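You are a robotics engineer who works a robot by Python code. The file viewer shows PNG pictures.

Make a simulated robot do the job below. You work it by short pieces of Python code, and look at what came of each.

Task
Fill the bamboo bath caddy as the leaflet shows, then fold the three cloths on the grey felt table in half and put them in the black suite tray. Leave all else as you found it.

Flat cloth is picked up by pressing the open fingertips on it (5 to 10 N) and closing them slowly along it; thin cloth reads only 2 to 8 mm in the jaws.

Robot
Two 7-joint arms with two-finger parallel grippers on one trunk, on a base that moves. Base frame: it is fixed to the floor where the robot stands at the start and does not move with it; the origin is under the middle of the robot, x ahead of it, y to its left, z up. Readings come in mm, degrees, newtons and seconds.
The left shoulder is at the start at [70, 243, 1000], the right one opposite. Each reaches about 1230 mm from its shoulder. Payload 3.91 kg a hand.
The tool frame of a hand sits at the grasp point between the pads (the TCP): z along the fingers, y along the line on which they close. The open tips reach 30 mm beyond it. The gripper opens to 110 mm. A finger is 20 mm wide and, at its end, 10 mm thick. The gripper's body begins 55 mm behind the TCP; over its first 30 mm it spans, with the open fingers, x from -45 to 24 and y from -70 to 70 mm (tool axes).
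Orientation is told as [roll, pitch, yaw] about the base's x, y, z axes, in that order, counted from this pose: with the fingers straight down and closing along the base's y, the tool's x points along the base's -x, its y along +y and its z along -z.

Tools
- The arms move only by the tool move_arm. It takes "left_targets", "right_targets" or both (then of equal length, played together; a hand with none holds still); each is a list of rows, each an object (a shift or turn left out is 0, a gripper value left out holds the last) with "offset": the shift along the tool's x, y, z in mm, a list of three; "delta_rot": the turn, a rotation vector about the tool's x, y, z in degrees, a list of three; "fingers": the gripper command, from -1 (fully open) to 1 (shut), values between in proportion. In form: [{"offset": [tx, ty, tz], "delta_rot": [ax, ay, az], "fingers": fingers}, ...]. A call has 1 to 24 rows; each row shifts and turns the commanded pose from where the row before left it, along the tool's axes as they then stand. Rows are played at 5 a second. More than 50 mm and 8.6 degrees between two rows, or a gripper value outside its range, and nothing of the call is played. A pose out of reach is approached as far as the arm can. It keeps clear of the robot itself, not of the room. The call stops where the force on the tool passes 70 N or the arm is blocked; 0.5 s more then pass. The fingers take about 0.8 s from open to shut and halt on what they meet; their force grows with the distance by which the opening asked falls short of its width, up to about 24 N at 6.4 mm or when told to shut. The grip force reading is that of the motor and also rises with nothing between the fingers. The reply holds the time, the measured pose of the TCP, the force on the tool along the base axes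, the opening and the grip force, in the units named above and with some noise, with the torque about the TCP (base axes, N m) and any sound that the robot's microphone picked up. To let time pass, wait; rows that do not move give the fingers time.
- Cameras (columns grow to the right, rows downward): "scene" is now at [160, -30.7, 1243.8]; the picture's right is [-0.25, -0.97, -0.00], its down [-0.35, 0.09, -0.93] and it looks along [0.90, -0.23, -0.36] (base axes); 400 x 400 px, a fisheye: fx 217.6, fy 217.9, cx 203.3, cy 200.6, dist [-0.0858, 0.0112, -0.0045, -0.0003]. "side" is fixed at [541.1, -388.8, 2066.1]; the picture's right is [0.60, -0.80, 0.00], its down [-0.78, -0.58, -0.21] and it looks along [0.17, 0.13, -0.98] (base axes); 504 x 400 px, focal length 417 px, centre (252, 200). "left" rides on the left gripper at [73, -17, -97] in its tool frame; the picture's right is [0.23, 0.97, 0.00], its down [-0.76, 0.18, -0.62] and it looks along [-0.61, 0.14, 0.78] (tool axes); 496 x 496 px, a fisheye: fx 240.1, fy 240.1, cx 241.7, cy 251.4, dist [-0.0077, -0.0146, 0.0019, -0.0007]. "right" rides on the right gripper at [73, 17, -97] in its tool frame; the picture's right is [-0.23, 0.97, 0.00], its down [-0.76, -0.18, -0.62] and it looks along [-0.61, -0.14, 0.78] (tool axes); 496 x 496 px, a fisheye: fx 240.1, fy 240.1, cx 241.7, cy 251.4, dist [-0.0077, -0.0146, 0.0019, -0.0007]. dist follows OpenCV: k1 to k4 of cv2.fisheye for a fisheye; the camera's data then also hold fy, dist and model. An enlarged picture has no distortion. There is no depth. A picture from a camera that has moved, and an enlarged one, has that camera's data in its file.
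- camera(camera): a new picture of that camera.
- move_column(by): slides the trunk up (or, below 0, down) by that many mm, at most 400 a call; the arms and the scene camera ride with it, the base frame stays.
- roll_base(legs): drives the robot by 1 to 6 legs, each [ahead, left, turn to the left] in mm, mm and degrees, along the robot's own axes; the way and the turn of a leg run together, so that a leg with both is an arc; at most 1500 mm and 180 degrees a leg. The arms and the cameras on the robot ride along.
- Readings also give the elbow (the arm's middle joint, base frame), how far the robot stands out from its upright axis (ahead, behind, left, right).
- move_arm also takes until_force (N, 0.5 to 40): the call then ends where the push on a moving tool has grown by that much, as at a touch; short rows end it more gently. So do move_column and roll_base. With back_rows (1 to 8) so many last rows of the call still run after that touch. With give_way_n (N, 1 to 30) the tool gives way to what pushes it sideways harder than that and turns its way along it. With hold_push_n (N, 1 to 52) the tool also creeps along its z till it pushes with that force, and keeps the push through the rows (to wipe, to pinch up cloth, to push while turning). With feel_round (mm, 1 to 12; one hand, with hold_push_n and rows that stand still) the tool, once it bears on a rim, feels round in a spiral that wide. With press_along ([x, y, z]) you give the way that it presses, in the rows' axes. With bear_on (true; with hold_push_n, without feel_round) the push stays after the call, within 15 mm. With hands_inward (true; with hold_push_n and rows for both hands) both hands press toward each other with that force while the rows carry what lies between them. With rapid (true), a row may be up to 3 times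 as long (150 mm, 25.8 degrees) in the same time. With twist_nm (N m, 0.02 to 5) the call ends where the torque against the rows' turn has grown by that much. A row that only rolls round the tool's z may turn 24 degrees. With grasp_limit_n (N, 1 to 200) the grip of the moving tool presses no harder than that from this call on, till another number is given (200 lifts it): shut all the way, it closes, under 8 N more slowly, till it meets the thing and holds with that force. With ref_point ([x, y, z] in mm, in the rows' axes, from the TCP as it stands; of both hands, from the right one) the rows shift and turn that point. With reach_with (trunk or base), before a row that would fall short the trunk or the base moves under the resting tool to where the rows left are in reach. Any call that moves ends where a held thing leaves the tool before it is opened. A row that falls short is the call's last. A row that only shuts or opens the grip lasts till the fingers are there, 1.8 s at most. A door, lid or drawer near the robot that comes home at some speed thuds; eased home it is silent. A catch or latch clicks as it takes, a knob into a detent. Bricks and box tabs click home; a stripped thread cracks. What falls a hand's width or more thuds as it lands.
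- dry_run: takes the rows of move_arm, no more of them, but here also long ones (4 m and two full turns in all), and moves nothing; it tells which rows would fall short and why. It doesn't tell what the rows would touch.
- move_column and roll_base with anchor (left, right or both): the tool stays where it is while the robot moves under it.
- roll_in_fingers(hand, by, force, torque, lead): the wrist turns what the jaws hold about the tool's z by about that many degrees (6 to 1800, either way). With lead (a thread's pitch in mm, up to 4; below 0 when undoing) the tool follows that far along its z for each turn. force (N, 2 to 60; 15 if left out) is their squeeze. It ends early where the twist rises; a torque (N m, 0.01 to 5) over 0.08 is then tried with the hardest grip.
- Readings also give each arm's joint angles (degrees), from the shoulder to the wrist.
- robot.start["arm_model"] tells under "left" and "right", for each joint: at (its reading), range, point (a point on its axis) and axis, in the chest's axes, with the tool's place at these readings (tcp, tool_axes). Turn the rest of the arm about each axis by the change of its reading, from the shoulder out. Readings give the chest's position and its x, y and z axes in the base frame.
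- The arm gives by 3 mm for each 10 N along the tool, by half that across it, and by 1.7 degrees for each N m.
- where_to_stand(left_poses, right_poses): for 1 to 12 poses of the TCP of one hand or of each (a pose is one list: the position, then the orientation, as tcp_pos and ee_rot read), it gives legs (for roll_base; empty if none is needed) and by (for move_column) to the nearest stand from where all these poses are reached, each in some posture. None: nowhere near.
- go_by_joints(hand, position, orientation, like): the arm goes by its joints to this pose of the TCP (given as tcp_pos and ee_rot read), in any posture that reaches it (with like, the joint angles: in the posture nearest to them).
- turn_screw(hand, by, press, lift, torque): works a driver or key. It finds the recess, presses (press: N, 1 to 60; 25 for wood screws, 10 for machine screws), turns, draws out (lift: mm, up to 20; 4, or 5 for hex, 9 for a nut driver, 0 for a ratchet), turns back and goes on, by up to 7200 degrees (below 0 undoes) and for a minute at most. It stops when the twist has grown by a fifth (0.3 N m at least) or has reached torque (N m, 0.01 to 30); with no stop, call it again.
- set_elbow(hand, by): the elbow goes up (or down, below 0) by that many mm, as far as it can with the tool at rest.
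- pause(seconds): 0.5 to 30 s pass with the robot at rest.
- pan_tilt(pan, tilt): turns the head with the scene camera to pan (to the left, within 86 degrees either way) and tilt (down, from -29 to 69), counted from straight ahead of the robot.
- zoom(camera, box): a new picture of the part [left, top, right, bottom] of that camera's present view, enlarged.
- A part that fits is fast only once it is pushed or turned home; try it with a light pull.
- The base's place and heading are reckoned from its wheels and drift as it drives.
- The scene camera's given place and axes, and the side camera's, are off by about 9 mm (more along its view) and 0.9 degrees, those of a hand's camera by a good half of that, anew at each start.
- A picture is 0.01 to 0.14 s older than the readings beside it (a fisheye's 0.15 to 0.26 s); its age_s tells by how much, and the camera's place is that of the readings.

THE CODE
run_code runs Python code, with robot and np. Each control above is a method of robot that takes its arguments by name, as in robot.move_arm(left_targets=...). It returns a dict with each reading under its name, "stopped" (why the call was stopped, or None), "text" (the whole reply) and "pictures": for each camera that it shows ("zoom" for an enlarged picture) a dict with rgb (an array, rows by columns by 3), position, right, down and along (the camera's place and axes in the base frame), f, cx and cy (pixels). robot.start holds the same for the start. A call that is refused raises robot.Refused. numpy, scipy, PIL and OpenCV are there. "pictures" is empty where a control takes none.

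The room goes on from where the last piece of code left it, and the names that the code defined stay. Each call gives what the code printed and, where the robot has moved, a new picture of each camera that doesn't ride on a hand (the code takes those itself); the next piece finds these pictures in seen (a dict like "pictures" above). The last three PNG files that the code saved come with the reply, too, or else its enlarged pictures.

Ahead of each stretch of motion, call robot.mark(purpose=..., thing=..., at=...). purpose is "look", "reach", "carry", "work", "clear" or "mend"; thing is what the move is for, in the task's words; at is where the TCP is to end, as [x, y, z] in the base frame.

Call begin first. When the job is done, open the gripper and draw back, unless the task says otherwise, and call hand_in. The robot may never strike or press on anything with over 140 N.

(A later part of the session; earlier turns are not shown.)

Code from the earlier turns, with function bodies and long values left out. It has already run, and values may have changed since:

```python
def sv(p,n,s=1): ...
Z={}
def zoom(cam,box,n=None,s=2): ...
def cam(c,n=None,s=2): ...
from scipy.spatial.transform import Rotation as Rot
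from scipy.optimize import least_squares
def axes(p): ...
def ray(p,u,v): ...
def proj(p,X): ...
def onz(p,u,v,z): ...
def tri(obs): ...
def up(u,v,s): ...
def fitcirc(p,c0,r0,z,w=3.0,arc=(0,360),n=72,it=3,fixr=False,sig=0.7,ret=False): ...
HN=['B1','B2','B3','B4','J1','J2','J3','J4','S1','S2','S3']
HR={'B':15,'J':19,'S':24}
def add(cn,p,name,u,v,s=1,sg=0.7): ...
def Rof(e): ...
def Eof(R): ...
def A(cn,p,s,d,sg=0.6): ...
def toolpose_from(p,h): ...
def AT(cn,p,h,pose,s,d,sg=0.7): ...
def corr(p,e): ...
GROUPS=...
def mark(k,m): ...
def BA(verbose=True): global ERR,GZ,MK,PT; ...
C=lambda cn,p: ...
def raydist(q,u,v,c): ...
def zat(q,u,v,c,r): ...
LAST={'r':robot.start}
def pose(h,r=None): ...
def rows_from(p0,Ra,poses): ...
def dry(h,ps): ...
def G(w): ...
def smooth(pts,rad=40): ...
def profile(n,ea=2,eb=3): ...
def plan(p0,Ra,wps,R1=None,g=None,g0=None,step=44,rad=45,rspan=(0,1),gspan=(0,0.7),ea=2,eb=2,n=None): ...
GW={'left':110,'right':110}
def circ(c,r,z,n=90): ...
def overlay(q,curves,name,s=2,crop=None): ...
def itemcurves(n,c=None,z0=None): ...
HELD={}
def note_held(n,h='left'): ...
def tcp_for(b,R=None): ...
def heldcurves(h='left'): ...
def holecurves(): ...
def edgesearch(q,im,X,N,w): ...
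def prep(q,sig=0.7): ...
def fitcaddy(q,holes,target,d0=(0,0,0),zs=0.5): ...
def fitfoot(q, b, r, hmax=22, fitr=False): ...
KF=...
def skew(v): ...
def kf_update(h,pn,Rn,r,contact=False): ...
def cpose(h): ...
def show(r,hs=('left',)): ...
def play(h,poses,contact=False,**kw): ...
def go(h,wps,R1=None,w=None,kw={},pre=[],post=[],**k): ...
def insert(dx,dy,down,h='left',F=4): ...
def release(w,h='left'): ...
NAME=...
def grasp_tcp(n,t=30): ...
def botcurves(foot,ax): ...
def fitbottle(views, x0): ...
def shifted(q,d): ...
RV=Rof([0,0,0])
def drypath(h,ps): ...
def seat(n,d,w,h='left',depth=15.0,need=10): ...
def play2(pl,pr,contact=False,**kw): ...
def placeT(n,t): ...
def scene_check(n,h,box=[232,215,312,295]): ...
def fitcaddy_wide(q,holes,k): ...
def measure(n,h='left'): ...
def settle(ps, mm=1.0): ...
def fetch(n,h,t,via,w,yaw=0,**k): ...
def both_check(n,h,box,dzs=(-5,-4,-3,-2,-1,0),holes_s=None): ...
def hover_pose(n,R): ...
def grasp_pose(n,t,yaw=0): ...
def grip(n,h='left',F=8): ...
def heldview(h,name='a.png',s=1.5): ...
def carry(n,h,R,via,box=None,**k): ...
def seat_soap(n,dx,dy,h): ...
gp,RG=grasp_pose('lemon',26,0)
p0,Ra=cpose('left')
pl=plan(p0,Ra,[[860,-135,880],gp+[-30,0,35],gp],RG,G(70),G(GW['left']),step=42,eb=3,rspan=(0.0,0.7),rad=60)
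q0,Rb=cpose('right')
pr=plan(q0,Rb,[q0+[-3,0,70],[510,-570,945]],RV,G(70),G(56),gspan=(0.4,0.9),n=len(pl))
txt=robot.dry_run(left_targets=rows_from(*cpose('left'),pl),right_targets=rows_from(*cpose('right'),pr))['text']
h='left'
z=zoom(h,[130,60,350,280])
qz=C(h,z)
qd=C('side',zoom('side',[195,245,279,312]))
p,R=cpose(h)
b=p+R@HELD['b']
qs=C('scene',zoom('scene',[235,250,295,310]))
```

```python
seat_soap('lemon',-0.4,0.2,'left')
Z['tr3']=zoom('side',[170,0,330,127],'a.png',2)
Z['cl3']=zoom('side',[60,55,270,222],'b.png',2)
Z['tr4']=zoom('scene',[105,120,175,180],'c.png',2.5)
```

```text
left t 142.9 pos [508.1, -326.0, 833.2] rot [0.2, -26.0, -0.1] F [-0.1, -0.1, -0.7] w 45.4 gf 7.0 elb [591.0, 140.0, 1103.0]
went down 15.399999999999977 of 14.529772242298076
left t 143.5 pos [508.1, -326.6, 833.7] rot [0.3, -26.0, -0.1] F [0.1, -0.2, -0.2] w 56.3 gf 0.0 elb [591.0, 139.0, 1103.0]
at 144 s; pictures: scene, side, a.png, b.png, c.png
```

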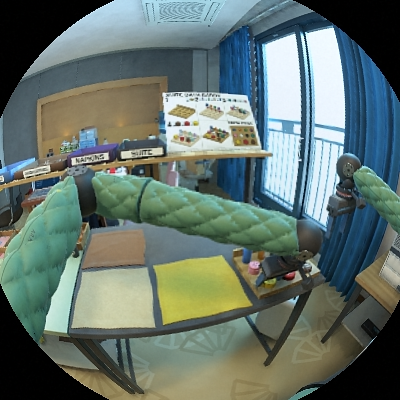

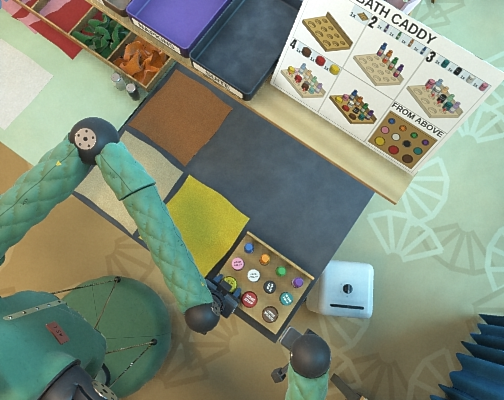

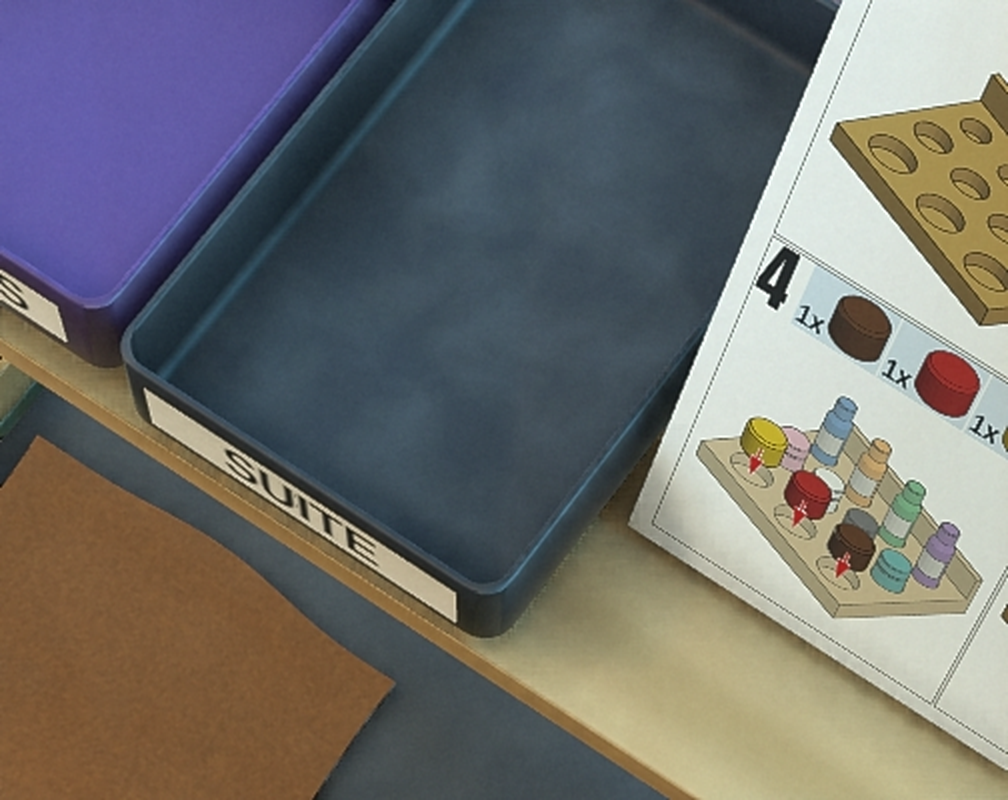

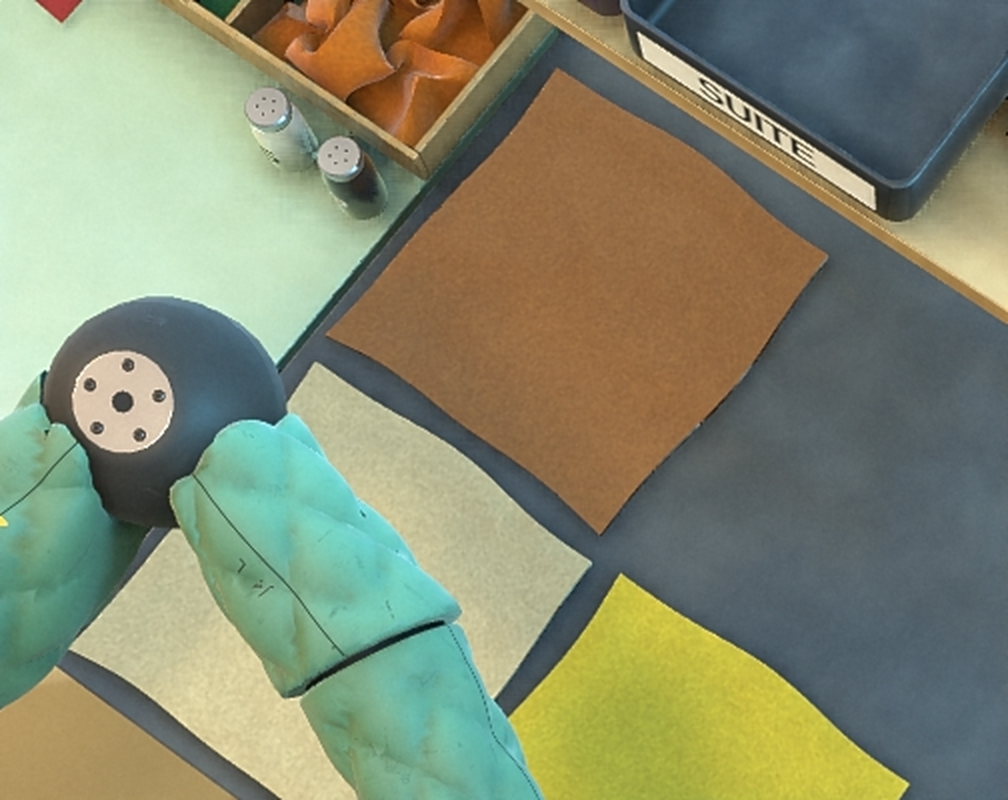

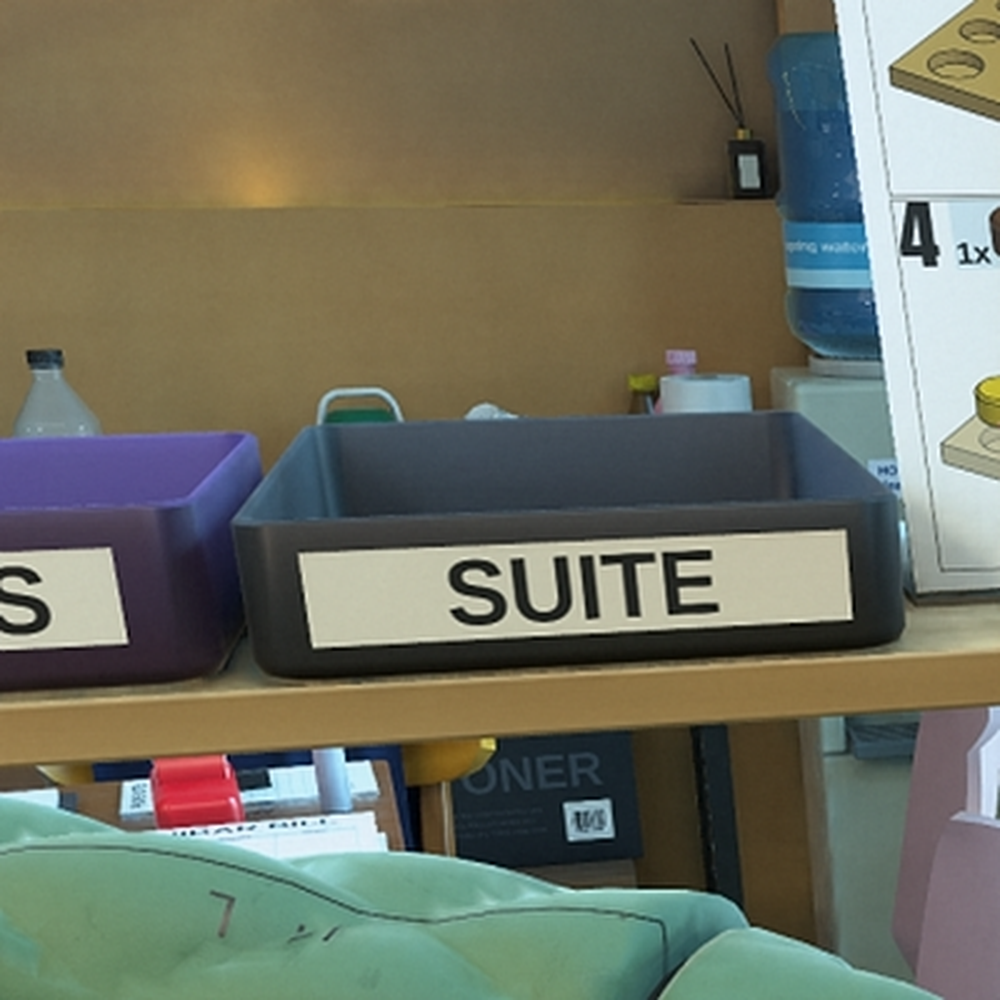

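```python
np.set_printoptions(precision=1,suppress=True,linewidth=170)
qa=C('side',Z['tr3']); qb=C('scene',Z['tr4'])
for nm,a,b in [('label TL',(144,387),(299,552)),('label BL',(150,421),(311,648)),('label TR',(457,593),(848,529)),('label BR',(457,624),(853,620)),('leaflet BL',(628,523),(915,592))]:
    print(nm,*tri([(qa,*up(*a,2)),(qb,*up(*b,2.5))]))
def onx(q,u,v,x): d=ray(q,u,v); return q['position']+d*(x-q['position'][0])/d[0]
print('rim front',onx(qb,*up(570,513,2.5),903),'bottom',onx(qb,*up(570,664,2.5),904))
for zr in (1144,1147):
    print(zr,'outer',[onz(qa,*up(u,v,2),zr) for u,v in [(128,362),(475,590),(125,335),(392,0),(512,580),(700,330),(835,8)]])
    print('far rim scene',[onz(qb,*up(u,v,2.5),zr) for u,v in [(310,426),(790,411)]])
print('floor',[onz(qa,*up(u,v,2),1102) for u,v in [(165,378),(472,0),(700,5),(808,72)]])
q=C('scene',robot.start['pictures']['scene']); qs0=C('side',Z['s0'])
print('leaflet TL',onx(q,*up(72/800*120+155,250/800*120+62,1),1130))
qc=C('side',Z['cl3'])
print('shakers',[onz(qc,*up(u,v,2),850) for u,v in [(268,106),(339,156)]],'box',[onz(qc,*up(u,v,2),830) for u,v in [(416,150),(527,12)]])
print('table edges',[onz(qc,*up(u,v,2),781) for u,v in [(282,368),(558,32),(55,667),(268,800)]])
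print('table far', onz(C('scene',Z['sc_B']),*up(507,240,2.5),781), onz(C('scene',Z['sc_C']),*up(443,50,2.5),781),'near',onz(C('scene',Z['sc_C']),*up(86,836,2.5),781),onz(C('scene',Z['sc_cad']),*up(840,525,2.5),781))
for k in GROUPS['cloth']: print(k,PT[k])
zb=zoom('scene',[155,75,275,170]); qz=C('scene',zb); sv(zb,'a.png',2)
```

```text
label TL [ 898.    58.1 1136.8] [0.3, 0.3]
label BL [ 897.6   59.1 1110.5] [0.6, 0.6]
label TR [ 902.2  -92.6 1136.5] [0.3, 0.3]
label BR [ 901.9  -92.1 1110.1] [0.2, 0.2]
leaflet BL [ 979.8 -119.1 1105.2] [0.3, 0.3]
rim front [ 903.   -15.2 1143.8] bottom [ 904.   -10.4 1101. ]
1144 outer [array([ 899.9,   66.8, 1144. ]), array([ 904.5,  -99.3, 1144. ]), array([ 908.3,   75. , 1144. ]), array([1089.9,   82.6, 1144. ]), array([ 916.4, -108.2, 1144. ]), array([1045.5, -103.3, 1144. ]), array([1194.7,  -62.1, 1144. ])]
far rim scene [array([1194.5,   81.9, 1144. ]), array([1200.1,  -97.7, 1144. ])]
1147 outer [array([ 898.8,   65.3, 1147. ]), array([ 903.4, -100.3, 1147. ]), array([ 907.1,   73.5, 1147. ]), array([1088.1,   81.1, 1147. ]), array([ 915.2, -109.1, 1147. ]), array([1043.9, -104.2, 1147. ]), array([1192.6,  -63.2, 1147. ])]
far rim scene [array([1160.3,   78.2, 1147. ]), array([1165.7,  -95.5, 1147. ])]
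floor [array([ 919.6,   70.8, 1102. ]), array([1135.1,   76.9, 1102. ]), array([1191.1,   -1.2, 1102. ]), array([1192.5,  -56.1, 1102. ])]
leaflet TL [1130.  -124.7 1337.1]
shakers [array([815.7, 357.3, 850. ]), array([816.5, 296. , 850. ])] box [array([855.7, 268.5, 830. ]), array([980.5, 273.9, 830. ])]
table edges [array([688.3, 263.3, 781. ]), array([998.9, 272.4, 781. ]), array([438.7, 245.9, 781. ]), array([455.7,  75. , 781. ])]
table far [1057.  -519.3  781. ] [1034.7  272.4  781. ] near [439.3 252.7 781. ] [ 462.1 -536.   781. ]
yelFL [714.3 -14.5 785.9]
yelFR [ 715.5 -254.2  785. ]
yelNL [461.1 -14.9 785. ]
yelNR [ 464.1 -255.   785.1]
beiFL [706.3 246.7 784.7]
beiFR [709.2   5.7 784.5]
beiNL [454.5 245.4 785.1]
beiNR [455.9   5.2 784.8]
brnFL [976.  254.4 785. ]
brnFR [977.1  13.6 785.2]
brnNL [725.8 252.9 784.7]
brnNR [726.4  13.3 785. ]
at 144 s; pictures: a.png
```

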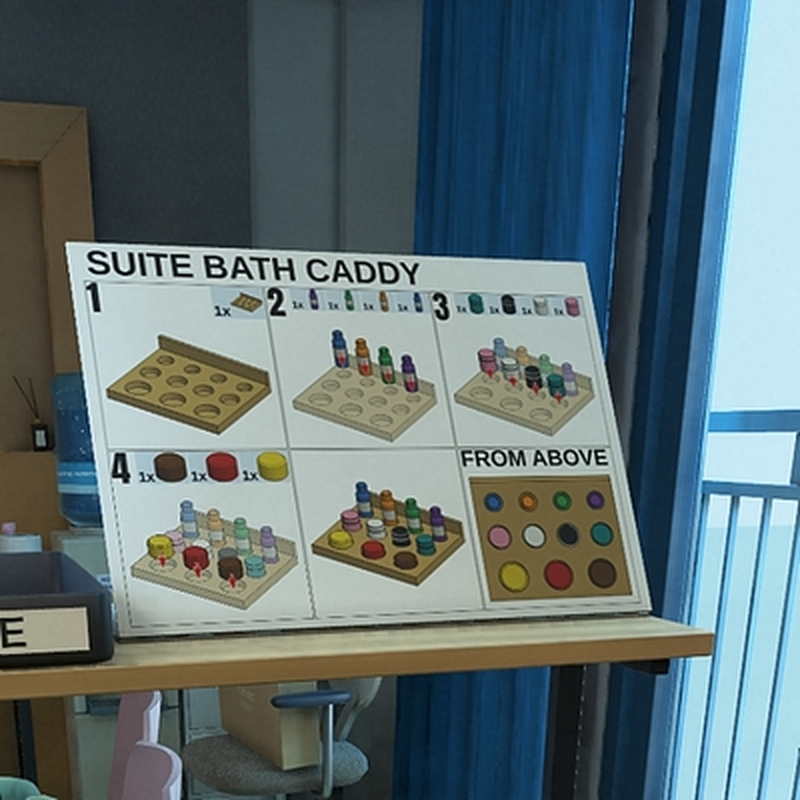

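```python
AM=robot.start['arm_model']
def FK(h,q):
    m=AM[h]; R=np.eye(3); t=np.zeros(3); pts=[]; axs=[]
    for i in range(7):
        a=np.array(m['axis'][i]); a=a/np.linalg.norm(a); p=np.array(m['point'][i]); pts.append(R@p+t); axs.append(R@a)
        Ri=Rot.from_rotvec(a*np.radians(q[i]-m['at'][i])).as_matrix(); t=R@(p-Ri@p)+t; R=R@Ri
    return R@np.array(m['tcp'])+t,R@np.array(m['tool_axes']).T,np.array(pts),np.array(axs)
r=LAST['r']; print(r['left_joint angles'],r['right_joint angles'],r['chest position'],r['stands out'],r['trunk travel left (down, up)'])
for h in ['left','right']:
    p,R,pts,_=FK(h,r[h+'_joint angles']); Cc=np.array(r['chest axes']).T; print(h,Cc@p+r['chest position'],r[h+'_tcp_pos'],Eof(Cc@R),Cc@pts[3]+r['chest position'],r[h+'_elbow'])
def IK(h,p,R,base,q0,wq=0.02):
    bx,by,hd,col=base; Rc=Rot.from_euler('z',hd,degrees=True).as_matrix(); pc=np.array([bx,by,1000+col])+Rc@[7,0,0]
    pl=Rc.T@(np.array(p)-pc); Rl=Rc.T@R; rg=np.array(AM[h]['range']); q0=np.clip(q0,rg[:,0]+1,rg[:,1]-1)
    def f(q):
        a,B,_,_=FK(h,q); return np.r_[a-pl,np.degrees(Rot.from_matrix(B@Rl.T).as_rotvec())*3,(q-q0)*wq]
    s=least_squares(f,q0,bounds=(rg[:,0],rg[:,1])); q=s.x; pts=FK(h,q)[2]@Rc.T+pc
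    return q,np.linalg.norm(s.fun[:6]),np.min(np.minimum(q-rg[:,0],rg[:,1]-q)),pts
def segd(a,b,c,d):
    s=np.linspace(0,1,25)[:,None]; P=a+(b-a)*s; Q=c+(d-c)*s; return np.min(np.linalg.norm(P[:,None]-Q[None],axis=2))
def lean(a,pitch=0,yaw=1.5): return Rot.from_euler('z',yaw,degrees=True).as_matrix()@Rot.from_euler('x',-a,degrees=True).as_matrix()@Rof([0,pitch,0])
print(lean(30)[:,2])
HS=92
def pair(c,R): 
    ex=np.array([np.cos(np.radians(1.5)),np.sin(np.radians(1.5)),0]); return {'left':np.array(c)+HS*ex-30*R[:,2],'right':np.array(c)-HS*ex-30*R[:,2]}
KEY=[('yel',[589,-135,785],0),('bei',[581,126,785],0),('brn',[851,133,785],0),('up',[700,0,1270],20),('t0',[1049,-85,1200],40),('t1',[1049,15,1118],32)]
qn=np.array([85,30,-70,95,90,-80,60.])
for base in [(140,0,0,0),(140,0,0,200),(140,0,0,330),(140,120,0,250),(120,150,-15,250),(60,0,0,300)]:
    print(base)
    for nm,c,a in KEY:
        R=lean(a); P=pair(c,R); o={h:IK(h,P[h],R,base,qn if h=='left' else qn*[1,1,1,1,1,1,-1]) for h in P}
        L,Rr=o['left'][3],o['right'][3]
        print('  ',nm,' '.join(f"{h[0]} err {o[h][1]:.1f} marg {o[h][2]:.0f} q {o[h][0].round(0).astype(int).tolist()} elb {o[h][3][3].round(0).astype(int).tolist()}" for h in o),'gap',round(segd(L[3],L[5],Rr[3],Rr[5])))
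```

```text
[102.1, -7.1, -96.5, 109.4, 75.0, -90.3, 117.3] [-3.9, 82.6, 27.1, 123.7, 96.2, -113.2, 32.6] [7.0, -6.2, 995.0] [690.0, 270.0, 310.0, 870.0] [-441.0, 499.0]
left [ 502.6 -323.6  838.9] [508.1, -326.6, 833.7] [  0.  -26.4  -0. ] [ 591.4  136.2 1103.4] [591.0, 139.0, 1103.0]
right [ 503.9 -566.3  950.8] [510.3, -570.0, 945.1] [-0.3 -0.4  0.2] [  99.8 -783.4  938.6] [100.0, -781.0, 941.0]
[ 0.  -0.5 -0.9]
(140, 0, 0, 0)
   yel l err 0.0 marg 20 q [86, 16, -86, 117, 88, -95, 102] elb [738, 363, 966] r err 60.5 marg 0 q [110, 44, -112, 144, 108, -78, 92] elb [602, -589, 1135] gap 99
   bei l err 0.0 marg 10 q [82, 48, -81, 134, 89, -96, 87] elb [599, 621, 954] r err 0.0 marg 8 q [86, 11, -87, 136, 89, -94, 124] elb [748, -304, 974] gap 160
   brn l err 0.0 marg 20 q [84, 37, -82, 98, 86, -95, 61] elb [660, 546, 960] r err 0.0 marg 18 q [83, 17, -82, 110, 86, -97, 90] elb [734, -366, 944] gap 155
   up l err 0.0 marg 11 q [109, 27, -62, 93, 117, -104, 81] elb [670, 466, 1184] r err 0.0 marg 7 q [152, 22, -104, 105, 142, -108, 73] elb [460, -406, 1453] gap 180
   t0 l err 0.0 marg 21 q [103, 4, -59, 35, 104, -94, 41] elb [734, 248, 1141] r err 0.0 marg 0 q [135, 10, -122, 73, 110, -115, 41] elb [603, -303, 1370] gap 111
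   t1 l err 0.0 marg 18 q [98, 14, -63, 47, 102, -97, 41] elb [736, 342, 1091] r err 0.0 marg 0 q [124, 8, -109, 72, 107, -115, 53] elb [665, -279, 1294] gap 112
(140, 0, 0, 200)
   yel l err 0.0 marg 25 q [70, 17, -93, 113, 69, -90, 98] elb [706, 367, 1018] r err 22.8 marg 0 q [54, 50, -87, 144, 62, -95, 91] elb [518, -627, 983] gap 155
   bei l err 0.0 marg 15 q [67, 47, -90, 129, 67, -87, 84] elb [574, 617, 1045] r err 0.0 marg 0 q [43, 14, -81, 131, 51, -115, 103] elb [579, -331, 815] gap 182
   brn l err 0.0 marg 31 q [73, 36, -88, 94, 76, -84, 59] elb [650, 536, 1070] r err 0.0 marg 11 q [54, 15, -73, 105, 58, -104, 79] elb [651, -348, 906] gap 152
   up l err 0.0 marg 21 q [96, 34, -67, 109, 108, -94, 82] elb [674, 518, 1269] r err 0.0 marg 21 q [140, 23, -105, 122, 132, -94, 85] elb [548, -412, 1589] gap 180
   t0 l err 0.0 marg 31 q [88, 12, -62, 54, 101, -84, 44] elb [747, 324, 1202] r err 0.0 marg 0 q [117, 17, -111, 85, 96, -115, 57] elb [685, -364, 1433] gap 118
   t1 l err 0.0 marg 29 q [85, 19, -66, 59, 99, -86, 41] elb [731, 393, 1171] r err 0.0 marg 0 q [104, 12, -99, 82, 91, -115, 64] elb [731, -318, 1331] gap 111
(140, 0, 0, 330)
   yel l err 0.0 marg 30 q [61, 17, -96, 106, 59, -85, 94] elb [672, 363, 1071] r err 0.0 marg 6 q [21, 48, -68, 138, 37, -96, 76] elb [365, -620, 978] gap 184
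   bei l err 0.0 marg 23 q [58, 45, -94, 121, 57, -80, 81] elb [556, 603, 1114] r err 0.0 marg 0 q [17, 14, -70, 123, 24, -115, 78] elb [386, -333, 828] gap 180
   brn l err 0.0 marg 39 q [66, 33, -91, 86, 71, -76, 57] elb [643, 512, 1142] r err 0.0 marg 17 q [44, 14, -72, 98, 47, -98, 72] elb [591, -339, 960] gap 150
   up l err 0.0 marg 28 q [88, 36, -71, 115, 99, -87, 81] elb [667, 538, 1325] r err 0.0 marg 16 q [126, 22, -105, 128, 119, -90, 95] elb [631, -403, 1631] gap 179
   t0 l err 0.0 marg 37 q [80, 14, -65, 58, 99, -77, 41] elb [739, 341, 1258] r err 0.0 marg 0 q [104, 19, -106, 88, 87, -115, 62] elb [719, -380, 1455] gap 115
   t1 l err 0.0 marg 36 q [78, 20, -68, 61, 96, -79, 38] elb [721, 402, 1235] r err 0.0 marg 0 q [91, 13, -95, 83, 79, -115, 66] elb [745, -324, 1343] gap 106
(140, 120, 0, 250)
   yel l err 0.0 marg 27 q [67, 4, -95, 100, 67, -88, 99] elb [710, 366, 1041] r err 11.4 marg 0 q [47, 69, -87, 144, 53, -82, 76] elb [379, -611, 1099] gap 169
   bei l err 0.0 marg 23 q [64, 33, -93, 121, 63, -87, 91] elb [639, 626, 1045] r err 0.0 marg 0 q [27, 28, -71, 138, 39, -115, 87] elb [452, -340, 820] gap 184
   brn l err 0.0 marg 33 q [71, 25, -90, 87, 73, -82, 65] elb [690, 559, 1089] r err 0.0 marg 15 q [49, 28, -71, 111, 56, -100, 73] elb [597, -339, 942] gap 161
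   up l err 0.0 marg 26 q [94, 23, -70, 106, 101, -89, 88] elb [720, 542, 1304] r err 0.0 marg 12 q [130, 38, -101, 132, 122, -101, 87] elb [558, -422, 1537] gap 183
   t0 l err 0.0 marg 25 q [87, 2, -64, 47, 98, -78, 44] elb [752, 351, 1239] r err 0.0 marg 0 q [112, 29, -109, 93, 87, -115, 54] elb [666, -352, 1429] gap 121
   t1 l err 0.0 marg 33 q [83, 10, -68, 55, 96, -81, 43] elb [747, 429, 1204] r err 0.0 marg 0 q [99, 24, -97, 90, 84, -115, 61] elb [712, -308, 1330] gap 118
(120, 150, -15, 250)
   yel l err 0.0 marg 28 q [67, 17, -91, 103, 67, -87, 104] elb [752, 361, 1042] r err 0.0 marg 6 q [43, 55, -76, 138, 54, -91, 62] elb [247, -571, 1014] gap 184
   bei l err 0.0 marg 19 q [62, 46, -90, 125, 63, -86, 97] elb [690, 626, 1060] r err 0.0 marg 0 q [32, 20, -75, 132, 41, -115, 76] elb [363, -324, 819] gap 184
   brn l err 0.0 marg 35 q [69, 41, -87, 93, 74, -80, 70] elb [728, 578, 1098] r err 0.0 marg 16 q [54, 14, -77, 101, 56, -99, 64] elb [523, -307, 948] gap 168
   up l err 0.0 marg 24 q [93, 37, -69, 111, 101, -91, 93] elb [764, 542, 1293] r err 0.0 marg 15 q [125, 26, -97, 124, 117, -100, 76] elb [469, -405, 1540] gap 184
   t0 l err 0.0 marg 38 q [85, 21, -64, 58, 97, -77, 51] elb [792, 391, 1223] r err 0.0 marg 0 q [106, 12, -101, 79, 79, -115, 43] elb [606, -306, 1395] gap 136
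   t1 l err 0.0 marg 36 q [81, 29, -67, 65, 96, -79, 49] elb [782, 468, 1194] r err 0.0 marg 0 q [95, 6, -92, 77, 76, -115, 50] elb [641, -261, 1304] gap 133
(60, 0, 0, 300)
   yel l err 0.0 marg 32 q [65, 16, -95, 99, 65, -83, 87] elb [612, 358, 1078] r err 0.0 marg 11 q [32, 48, -69, 133, 47, -96, 75] elb [351, -616, 981] gap 183
   bei l err 0.0 marg 30 q [63, 43, -92, 114, 63, -80, 75] elb [505, 588, 1109] r err 0.0 marg 2 q [27, 14, -68, 119, 34, -113, 79] elb [389, -337, 836] gap 175
   brn l err 0.0 marg 38 q [69, 28, -89, 75, 75, -77, 49] elb [592, 471, 1128] r err 0.0 marg 20 q [52, 13, -74, 90, 54, -95, 69] elb [561, -329, 986] gap 134
   up l err 0.0 marg 25 q [89, 33, -70, 103, 100, -90, 74] elb [603, 510, 1308] r err 0.0 marg 17 q [121, 23, -102, 119, 116, -98, 88] elb [569, -419, 1564] gap 172
   t0 l err 0.0 marg 24 q [87, 1, -62, 28, 100, -83, 26] elb [672, 227, 1293] r err 0.0 marg 0 q [104, 15, -105, 74, 83, -115, 51] elb [649, -340, 1422] gap 72
   t1 l err 0.0 marg 31 q [83, 9, -67, 35, 97, -84, 25] elb [668, 298, 1254] r err 0.0 marg 0 q [92, 9, -93, 68, 75, -115, 54] elb [670, -283, 1319] gap 68
at 144 s; pictures: none, as the robot has not moved
```

```python
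def RZ(a): return Rot.from_euler('z',a,degrees=True).as_matrix()
def pairpose(c,yaw,aL=0,aR=0,hs=None):
    hs=HS if hs is None else hs; ex=RZ(yaw)@[1,0,0]; o={}
    for h,s,a in (('left',1,aL),('right',-1,aR)):
        R=lean(a,0,yaw); o[h]=(np.array(c,float)+s*hs*ex-30*R[:,2],R)
    return o
KEY=[('yel',[589,-135,785],90,0,0),('bei',[581,126,785],90,0,0),('brn',[851,133,785],90,0,0),('mid',[660,0,1050],50,5,0),('up',[740,-20,1280],10,15,5),('t0',[1049,-75,1200],1.5,33,12),('t1',[1049,15,1118],1.5,30,15)]
for base in [(140,0,0,150),(140,0,0,250),(140,60,0,250),(160,60,0,250),(110,60,0,250)]:
    print(base); qp={'left':qn*1,'right':qn*[1,1,1,1,1,1,0]}
    for nm,c,yaw,aL,aR in KEY:
        P=pairpose(c,yaw,aL,aR); o={}
        for h in P:
            cand=[IK(h,*P[h],base,np.r_[qn[:6],j7]) for j7 in (-100,0,100)]; cand.sort(key=lambda x:x[1]*10+np.abs(x[0][6])*0.01); o[h]=cand[0]
        L,Rr=o['left'][3],o['right'][3]
        print('  ',nm,' '.join(f"{h[0]} err {o[h][1]:.1f} marg {o[h][2]:.0f} q {o[h][0].round(0).astype(int).tolist()} elb {o[h][3][3].round(0).astype(int).tolist()}" for h in o),'gap',round(segd(L[3],L[5],Rr[3],Rr[5])))
```

```text
(140, 0, 0, 150)
   yel l err 0.0 marg 10 q [81, 25, -102, 131, 74, -84, -162] elb [710, 439, 1066] r err 0.0 marg 2 q [69, 64, -90, 142, 69, -85, -11] elb [463, -709, 1057] gap 184
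   bei l err 0.0 marg 1 q [62, 62, -84, 143, 68, -90, 171] elb [467, 705, 1020] r err 0.0 marg 11 q [73, 27, -95, 133, 71, -91, 16] elb [686, -455, 1008] gap 184
   brn l err 0.0 marg 22 q [71, 50, -82, 110, 76, -88, 150] elb [567, 636, 1032] r err 0.0 marg 29 q [77, 25, -90, 102, 78, -86, -13] elb [703, -436, 1044] gap 184
   mid l err 0.0 marg 17 q [91, 40, -77, 127, 96, -97, 137] elb [645, 570, 1170] r err 0.0 marg 6 q [95, 41, -78, 138, 104, -97, 49] elb [640, -565, 1202] gap 185
   up l err 0.0 marg 12 q [100, 28, -65, 100, 106, -103, 88] elb [692, 472, 1253] r err 0.0 marg 0 q [107, 30, -66, 118, 120, -115, 87] elb [669, -480, 1311] gap 188
   t0 l err 0.0 marg 26 q [94, 10, -67, 49, 102, -89, 44] elb [746, 305, 1210] r err 0.0 marg 0 q [104, 26, -82, 85, 96, -115, 58] elb [697, -439, 1281] gap 179
   t1 l err 0.0 marg 27 q [89, 18, -69, 57, 101, -88, 42] elb [734, 384, 1162] r err 0.0 marg 2 q [99, 18, -84, 83, 91, -113, 63] elb [729, -368, 1241] gap 158
(140, 0, 0, 250)
   yel l err 0.0 marg 10 q [77, 23, -110, 126, 65, -78, -162] elb [706, 428, 1128] r err 0.0 marg 7 q [63, 62, -97, 137, 59, -79, -11] elb [465, -698, 1119] gap 184
   bei l err 0.0 marg 4 q [53, 60, -86, 138, 57, -85, 168] elb [451, 697, 1070] r err 0.0 marg 16 q [66, 28, -100, 128, 61, -87, 13] elb [662, -458, 1048] gap 184
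   brn l err 0.0 marg 24 q [64, 48, -84, 106, 70, -82, 148] elb [561, 625, 1086] r err 0.0 marg 34 q [72, 24, -94, 98, 72, -81, -14] elb [694, -426, 1095] gap 184
   mid l err 0.0 marg 16 q [83, 41, -80, 128, 86, -94, 136] elb [639, 575, 1205] r err 0.0 marg 4 q [84, 41, -82, 140, 91, -96, 49] elb [640, -567, 1217] gap 185
   up l err 0.0 marg 18 q [94, 31, -68, 106, 101, -97, 88] elb [690, 495, 1299] r err 0.0 marg 5 q [100, 32, -70, 125, 113, -110, 88] elb [677, -495, 1354] gap 188
   t0 l err 0.0 marg 31 q [88, 12, -68, 55, 100, -84, 44] elb [746, 328, 1250] r err 0.0 marg 4 q [97, 27, -82, 90, 90, -111, 60] elb [703, -453, 1319] gap 180
   t1 l err 0.0 marg 32 q [84, 20, -70, 60, 99, -83, 40] elb [729, 397, 1207] r err 0.0 marg 7 q [94, 19, -87, 86, 87, -108, 65] elb [733, -377, 1292] gap 156
(140, 60, 0, 250)
   yel l err 0.0 marg 12 q [77, 16, -109, 122, 67, -78, -160] elb [724, 424, 1123] r err 0.0 marg 7 q [62, 69, -96, 137, 59, -76, -18] elb [408, -672, 1145] gap 184
   bei l err 0.0 marg 7 q [28, 47, -59, 137, 50, -103, 164] elb [414, 682, 917] r err 0.0 marg 12 q [65, 35, -99, 132, 59, -86, 9] elb [629, -462, 1056] gap 184
   brn l err 0.0 marg 20 q [64, 43, -84, 105, 69, -84, 152] elb [591, 648, 1072] r err 0.0 marg 35 q [72, 30, -94, 101, 72, -80, -17] elb [673, -417, 1099] gap 184
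   mid l err 0.0 marg 18 q [84, 34, -81, 126, 85, -94, 141] elb [677, 579, 1207] r err 0.0 marg 1 q [83, 50, -80, 143, 91, -96, 43] elb [586, -568, 1218] gap 185
   up l err 0.0 marg 19 q [95, 25, -70, 103, 100, -96, 91] elb [712, 504, 1307] r err 0.0 marg 3 q [99, 39, -68, 128, 113, -112, 84] elb [644, -492, 1341] gap 188
   t0 l err 0.0 marg 30 q [89, 7, -68, 51, 99, -83, 45] elb [751, 338, 1256] r err 0.0 marg 4 q [96, 33, -82, 92, 90, -111, 57] elb [682, -439, 1315] gap 181
   t1 l err 0.0 marg 33 q [84, 15, -70, 58, 97, -82, 42] elb [740, 414, 1210] r err 0.0 marg 7 q [94, 24, -87, 90, 87, -108, 63] elb [717, -369, 1290] gap 160
(160, 60, 0, 250)
   yel l err 0.0 marg 15 q [77, 16, -110, 124, 67, -78, -157] elb [745, 418, 1122] r err 0.0 marg 5 q [61, 70, -97, 139, 58, -76, -17] elb [419, -676, 1146] gap 184
   bei l err 0.0 marg 5 q [26, 47, -58, 139, 48, -104, 164] elb [419, 681, 908] r err 0.0 marg 10 q [64, 35, -100, 134, 58, -87, 11] elb [647, -460, 1049] gap 184
   brn l err 0.0 marg 18 q [63, 44, -84, 108, 68, -84, 154] elb [604, 655, 1070] r err 0.0 marg 34 q [71, 31, -94, 103, 71, -81, -15] elb [689, -423, 1098] gap 184
   mid l err 0.0 marg 16 q [84, 34, -82, 128, 85, -94, 143] elb [696, 579, 1207] r err 4.9 marg 0 q [87, 50, -84, 144, 93, -94, 44] elb [607, -568, 1240] gap 180
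   up l err 0.0 marg 19 q [95, 26, -69, 106, 101, -96, 93] elb [730, 509, 1309] r err 0.0 marg 4 q [100, 39, -67, 130, 115, -111, 86] elb [662, -493, 1345] gap 188
   t0 l err 0.0 marg 32 q [88, 9, -69, 56, 99, -82, 48] elb [770, 359, 1250] r err 0.0 marg 3 q [96, 34, -82, 95, 91, -112, 59] elb [697, -448, 1313] gap 186
   t1 l err 0.0 marg 33 q [83, 17, -71, 63, 97, -82, 45] elb [755, 433, 1206] r err 0.0 marg 7 q [93, 25, -87, 93, 88, -108, 65] elb [733, -377, 1289] gap 165
(110, 60, 0, 250)
   yel l err 0.0 marg 8 q [77, 17, -108, 119, 69, -78, -164] elb [692, 432, 1125] r err 0.0 marg 10 q [63, 68, -95, 134, 62, -76, -20] elb [392, -666, 1144] gap 184
   bei l err 0.0 marg 0 q [54, 52, -85, 134, 58, -89, 172] elb [477, 707, 1037] r err 0.0 marg 15 q [66, 35, -98, 129, 61, -85, 6] elb [602, -463, 1064] gap 184
   brn l err 0.0 marg 22 q [65, 41, -84, 101, 70, -83, 150] elb [573, 636, 1075] r err 0.0 marg 35 q [72, 29, -93, 97, 73, -80, -20] elb [649, -407, 1101] gap 184
   mid l err 0.0 marg 21 q [84, 34, -81, 122, 85, -94, 137] elb [648, 576, 1207] r err 0.0 marg 5 q [83, 49, -80, 139, 91, -96, 39] elb [558, -566, 1217] gap 185
   up l err 0.0 marg 19 q [95, 24, -70, 99, 99, -96, 88] elb [685, 496, 1306] r err 0.0 marg 3 q [99, 39, -69, 124, 111, -112, 80] elb [616, -490, 1336] gap 188
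   t0 l err 0.0 marg 26 q [90, 3, -67, 41, 98, -84, 39] elb [722, 300, 1267] r err 0.0 marg 4 q [97, 31, -83, 87, 89, -111, 54] elb [660, -423, 1318] gap 172
   t1 l err 0.0 marg 32 q [85, 12, -70, 49, 97, -83, 38] elb [716, 381, 1218] r err 0.0 marg 8 q [94, 23, -88, 85, 86, -107, 59] elb [692, -354, 1291] gap 150
at 144 s; pictures: none, as the robot has not moved
```

```python
FL=np.diag([-1.,-1,1])
def pairpose(c,yaw,aL=0,aR=0,hs=None):
    hs=HS if hs is None else hs; ex=RZ(yaw)@[1,0,0]; o={}
    for h,s,a in (('left',1,aL),('right',-1,aR)):
        R=lean(a,0,yaw)
        if h=='left': R=R@FL
        o[h]=(np.array(c,float)+s*hs*ex-30*R[:,2],R)
    return o
KEY=[('yel',[589,-135,785],90,0,0),('bei',[581,126,785],90,0,0),('brn',[851,133,785],90,0,0),('mid',[700,0,1050],55,5,0),('up',[745,-20,1280],10,15,5),('t0',[1049,-75,1200],1.5,33,12),('t1',[1049,15,1118],1.5,30,15)]
base=(140,0,0,300)
for nm,c,yaw,aL,aR in KEY:
    P=pairpose(c,yaw,aL,aR); o={h:IK(h,*P[h],base,np.r_[qn[:6],-60 if h=='left' else 30]) for h in P}; L,Rr=o['left'][3],o['right'][3]
    print('  ',nm,' '.join(f"{h[0]} err {o[h][1]:.1f} marg {o[h][2]:.0f} q {o[h][0].round(0).astype(int).tolist()}" for h in o),'gap',round(segd(L[3],L[5],Rr[3],Rr[5])))
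def midline(k):
    a=(PT[k+'FL']+PT[k+'NL'])/2; b=(PT[k+'FR']+PT[k+'NR'])/2; return (a+b)/2,np.degrees(np.arctan2(*(a-b)[[1,0]]))
for k in ['yel','bei','brn']: print(k,*midline(k))
c,yw=midline('yel'); P=pairpose([c[0],c[1],870],yw)
p0,Ra=cpose('left'); q0,Rb=cpose('right')
pl=plan(p0,Ra,[p0+[-10,0,85],P['left'][0]],P['left'][1],G(56),G(56),rspan=(0.15,1),step=40)
pr=plan(q0,Rb,[P['right'][0]+[-10,-60,35],P['right'][0]],P['right'][1],G(56),G(70),n=len(pl),ea=5)
print(len(pl),[round(np.linalg.norm(a[0]-b[0])) for a,b in zip(pl,pr)],max(np.linalg.norm(x['delta_rot']) for x in rows_from(q0,Rb,pr)))
txt=robot.dry_run(left_targets=rows_from(*cpose('left'),pl),right_targets=rows_from(*cpose('right'),pr))['text']; print(txt)
```

```text
yel l err 0.0 marg 21 q [53, 27, -91, 123, 53, -93, 6] r err 0.0 marg 11 q [64, 60, -104, 133, 55, -74, -10] gap 184
   bei l err 0.0 marg 10 q [51, 59, -90, 134, 52, -81, -12] r err 0.0 marg 19 q [67, 26, -107, 125, 58, -81, 14] gap 184
   brn l err 0.0 marg 37 q [63, 47, -87, 103, 68, -78, -32] r err 0.0 marg 39 q [71, 23, -99, 95, 72, -76, -15] gap 184
   mid l err 0.0 marg 20 q [80, 41, -83, 124, 81, -91, -43] r err 0.0 marg 9 q [81, 42, -85, 135, 85, -94, 37] gap 185
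   up l err 0.0 marg 20 q [90, 32, -69, 108, 98, -95, -92] r err 0.0 marg 13 q [104, 34, -80, 127, 110, -102, 85] gap 188
   t0 l err 0.0 marg 32 q [84, 13, -66, 56, 96, -83, -137] r err 0.0 marg 6 q [94, 28, -84, 91, 88, -109, 61] gap 179
   t1 l err 0.0 marg 31 q [79, 20, -68, 61, 95, -82, -141] r err 0.0 marg 9 q [90, 19, -87, 87, 84, -106, 65] gap 155
yel [ 588.7 -134.7  785.3] 90.50034999648615
bei [581.5 125.7 784.8] 90.51937697727456
brn [851.3 133.5 785. ] 90.19762968715077
16 [261, 247, 226, 214, 213, 210, 206, 203, 200, 196, 193, 190, 186, 184, 184, 184] 7.379900196479625
every row is in reach
at 144 s; pictures: scene, side
```

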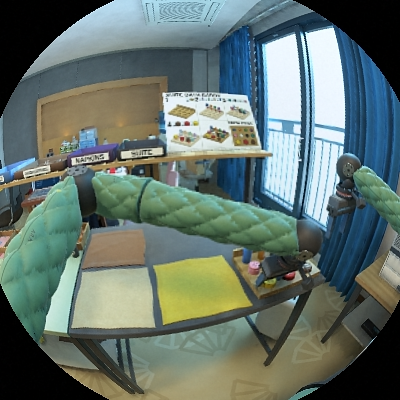

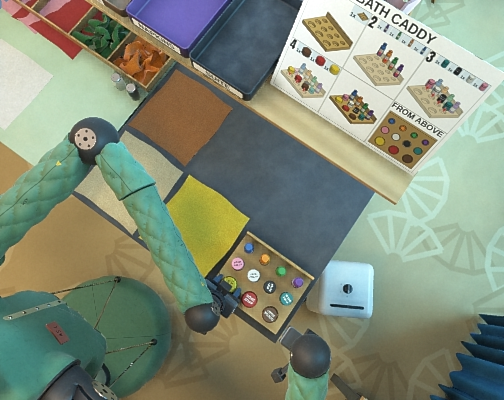

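```python
robot.mark(purpose='reach',thing='yellow cloth',at=(P['left'][0]-[0,0,85]).tolist())
r=play2(pl,pr,grasp_limit_n=200); GW.update(left=56,right=56); print(r['left_joint angles'],r['right_joint angles'],r['stands out'])
zoom('scene',[228,215,328,315],'a.png',2);
```

```text
left t 147.3 pos [588.0, -43.3, 899.2] rot [0.2, -0.1, -89.5] F [0.1, 0.1, -0.3] w 56.3 gf 0.0 elb [560.0, 459.0, 1076.0]
right t 147.3 pos [589.5, -226.5, 899.7] rot [0.2, 0.0, 90.8] F [-0.1, -0.4, 0.4] w 56.3 gf 0.1 elb [337.0, -623.0, 1275.0]
[99.1, 27.4, -88.0, 119.4, 99.3, -91.2, 2.8] [-39.7, 132.6, 43.1, 128.5, 112.5, -67.2, -27.9] [670.0, 270.0, 530.0, 720.0]
at 147 s; pictures: scene, side, a.png
```

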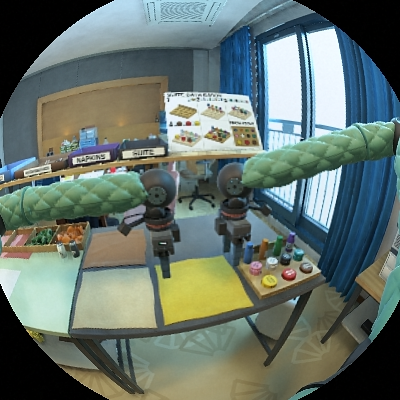

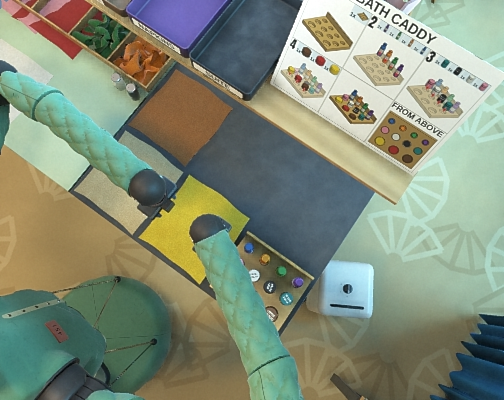

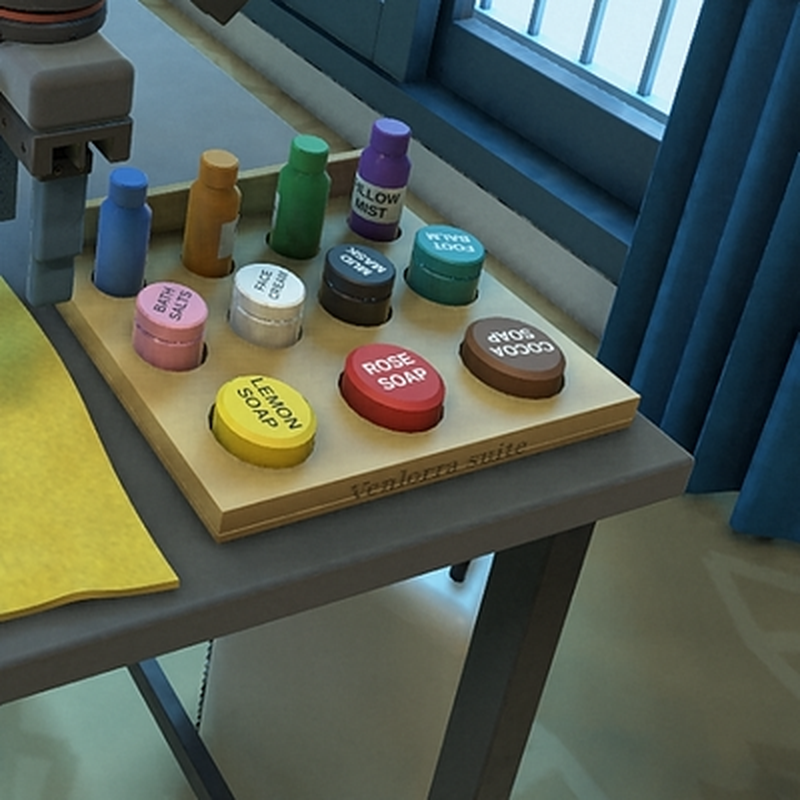

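```python
qc=np.array(LAST['r']['right_joint angles']); base=(140,0,0,300); pc=np.array([147,0,1300.])
Rr=P['right'][1]; s0=FK('right',qc)[0]+pc; print(s0)
for tgt in ([589,-227,950],[589,-350,980],[580,-420,1000],[580,-480,1000],[600,-520,1020],[600,-430,1050]):
    for q0 in ([64,60,-104,133,55,-74,-10],[40,70,-60,133,55,-74,-10],[25,75,-45,133,55,-74,-30]):
        q,e,m,pts=IK('right',tgt,Rr,base,np.array(q0,float),wq=0.05)
        T=np.array([FK('right',qc+(q-qc)*u)[0]+pc for u in np.linspace(0,1,21)]); El=np.array([FK('right',qc+(q-qc)*u)[2][3]+pc for u in np.linspace(0,1,21)])
        dev=segd(T[0],T[0],s0,T[-1]); dev=max(segd(t_,t_,s0,T[-1]) for t_ in T)
        print(tgt,q.round(0),round(e,1),'dev',round(dev),'minz',T[:,2].min().round(),'miny',T[:,1].min().round(),'maxx',T[:,0].max().round(),'elb',El[-1].round(),El[:,1].min().round())
```

```text
[ 722.  -221.7 1214.5]
[589, -227, 950] [ 74.  63. -98. 142.  68. -82. -10.] 0.0 dev 258 minz 950.0 miny -479.0 maxx 722.0 elb [ 472. -707. 1223.] -780.0
[589, -227, 950] [ 45.  62. -66. 142.  65. -95. -16.] 0.0 dev 249 minz 950.0 miny -471.0 maxx 722.0 elb [ 425. -699. 1113.] -780.0
[589, -227, 950] [  34.   58.  -53.  142.   63. -101.  -19.] 0.0 dev 245 minz 950.0 miny -467.0 maxx 722.0 elb [ 401. -684. 1059.] -780.0
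[589, -350, 980] [ 75.  81. -95. 141.  73. -80. -28.] 0.0 dev 215 minz 980.0 miny -505.0 maxx 722.0 elb [ 330. -767. 1270.] -781.0
[589, -350, 980] [ 42.  79. -60. 141.  72. -86. -30.] 0.0 dev 186 minz 980.0 miny -480.0 maxx 722.0 elb [ 313. -765. 1219.] -780.0
[589, -350, 980] [ 28.  77. -45. 141.  71. -89. -31.] 0.0 dev 173 minz 980.0 miny -469.0 maxx 722.0 elb [ 303. -761. 1189.] -780.0
[580, -420, 1000] [ 75.  90. -93. 140.  77. -79. -39.] 0.0 dev 188 minz 1000.0 miny -528.0 maxx 722.0 elb [ 247. -780. 1293.] -781.0
[580, -420, 1000] [ 41.  90. -59. 140.  77. -79. -39.] 0.0 dev 152 minz 1000.0 miny -495.0 maxx 722.0 elb [ 247. -780. 1292.] -780.0
[580, -420, 1000] [ 26.  90. -44. 140.  77. -79. -39.] 0.0 dev 134 minz 1000.0 miny -479.0 maxx 722.0 elb [ 247. -780. 1291.] -780.0
[580, -480, 1000] [ 75.  95. -92. 137.  79. -77. -48.] 0.1 dev 178 minz 1000.0 miny -558.0 maxx 723.0 elb [ 197. -781. 1306.] -781.0
[580, -480, 1000] [ 41.  96. -60. 137.  80. -74. -47.] 0.1 dev 139 minz 1000.0 miny -524.0 maxx 723.0 elb [ 207. -780. 1336.] -780.0
[580, -480, 1000] [ 27.  97. -47. 137.  80. -72. -47.] 0.0 dev 119 minz 1000.0 miny -509.0 maxx 722.0 elb [ 213. -778. 1354.] -778.0
[600, -520, 1020] [ 76.  97. -90. 132.  82. -79. -54.] 0.1 dev 169 minz 1020.0 miny -581.0 maxx 724.0 elb [ 184. -780. 1310.] -780.0
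[600, -520, 1020] [ 43.  98. -60. 132.  84. -74. -54.] 0.1 dev 131 minz 1020.0 miny -549.0 maxx 724.0 elb [ 194. -779. 1348.] -779.0
[600, -520, 1020] [ 29.  99. -47. 132.  85. -72. -53.] 0.1 dev 112 minz 1020.0 miny -536.0 maxx 724.0 elb [ 201. -777. 1371.] -777.0
[600, -430, 1050] [ 79.  90. -89. 139.  83. -84. -42.] 0.1 dev 170 minz 1050.0 miny -527.0 maxx 722.0 elb [ 247. -780. 1298.] -781.0
[600, -430, 1050] [ 45.  90. -55. 139.  83. -84. -42.] 0.0 dev 137 minz 1050.0 miny -495.0 maxx 722.0 elb [ 247. -780. 1298.] -780.0
[600, -430, 1050] [ 30.  90. -40. 139.  83. -84. -42.] 0.0 dev 121 minz 1050.0 miny -479.0 maxx 722.0 elb [ 247. -780. 1298.] -780.0
at 147 s; pictures: none, as the robot has not moved
```

```python
robot.mark(purpose='reach',thing='yellow cloth',at=(P['right'][0]-[0,0,85]).tolist())
r=robot.move_column(by=300,anchor='left'); LAST['r']=r; show(r,('left','right'))
assert not r['stopped']
r=robot.roll_base(legs=[[140,0,0]],anchor='left'); LAST['r']=r; show(r,('left','right'))
print(r['robot x, y, heading'],r['chest position'],r['left_joint angles'],r['right_joint angles'])
```

```text
left t 152.3 pos [587.5, -43.2, 898.9] rot [0.2, 0.0, -89.5] F [0.0, 0.0, 0.1] w 56.3 gf 0.0 elb [565.0, 446.0, 1209.0]
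right t 152.3 pos [590.1, -227.4, 1199.3] rot [0.2, 0.0, 90.7] F [0.1, -0.6, 0.3] w 56.3 gf 0.2 elb [335.0, -625.0, 1573.0]
left t 155.6 pos [590.4, -42.6, 899.5] rot [0.2, 0.0, -89.5] F [0.2, 0.0, -0.1] w 56.3 gf 0.0 elb [706.0, 436.0, 1182.0]
right t 155.6 pos [732.4, -226.3, 1199.5] rot [0.2, 0.0, 90.7] F [0.2, -0.3, 0.3] w 56.3 gf 0.1 elb [478.0, -624.0, 1574.0]
[142.9, -1.1, -0.0] [154.3, -1.6, 1295.2] [78.2, 24.6, -106.0, 130.3, 67.3, -81.6, 19.5] [-39.6, 132.3, 43.3, 128.8, 112.4, -67.4, -27.6]
at 156 s; pictures: scene, side
```

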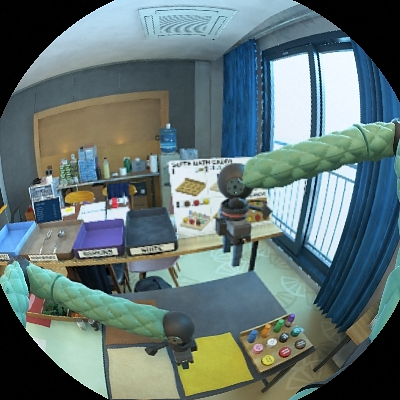

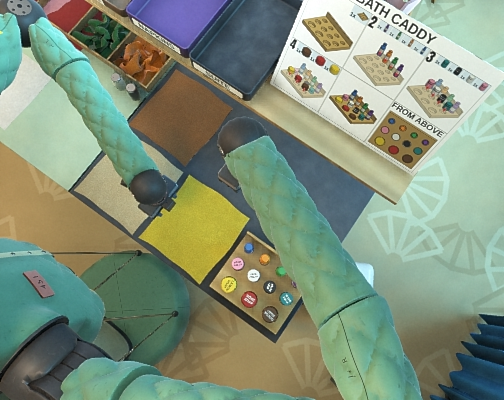

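```python
base=(145,0,0,297); tgt=[600,-335,975]
q,e,m,pts=IK('right',tgt,Rr,base,np.array([42,78,-62,141,72,-86,-30.]),wq=0.05); print(q,e,m)
r=robot.go_by_joints(hand='right',position=tgt,orientation=Eof(Rr).round(2).tolist(),like=q.round(1).tolist()); LAST['r']=r; show(r,('left','right')); print(r['right_joint angles'])
for h in ('left','right'): KF[h].update(p=pose(h)[0],R=pose(h)[1],P=np.diag([.7,.7,.7,.004,.004,.004])**2)
Z['lc']=cam('left'); Z['rc']=cam('right')
pts_=[(PT[k],(255,0,0)) for k in GROUPS['cloth']+['cadNL','cadNR']]
overlay(C('left',Z['lc']),pts_,'a.png'); overlay(C('right',Z['rc']),pts_+holecurves(),'b.png')
```

```text
[ 43.5  76.8 -61.  141.   71.5 -87.1 -28.5] 0.003153851895570718 2.9619837993132023
left t 161.6 pos [590.1, -42.5, 899.5] rot [0.2, 0.0, -89.5] F [0.1, 0.1, -0.2] w 56.3 gf 0.0 elb [705.0, 438.0, 1182.0]
right t 161.6 pos [599.9, -334.7, 975.3] rot [0.2, -0.2, 90.6] F [-0.2, -0.4, 0.5] w 56.3 gf 0.0 elb [334.0, -760.0, 1194.0]
[43.0, 76.5, -59.0, 142.1, 71.8, -88.5, -27.6]
at 162 s; pictures: scene, side, a.png, b.png
```

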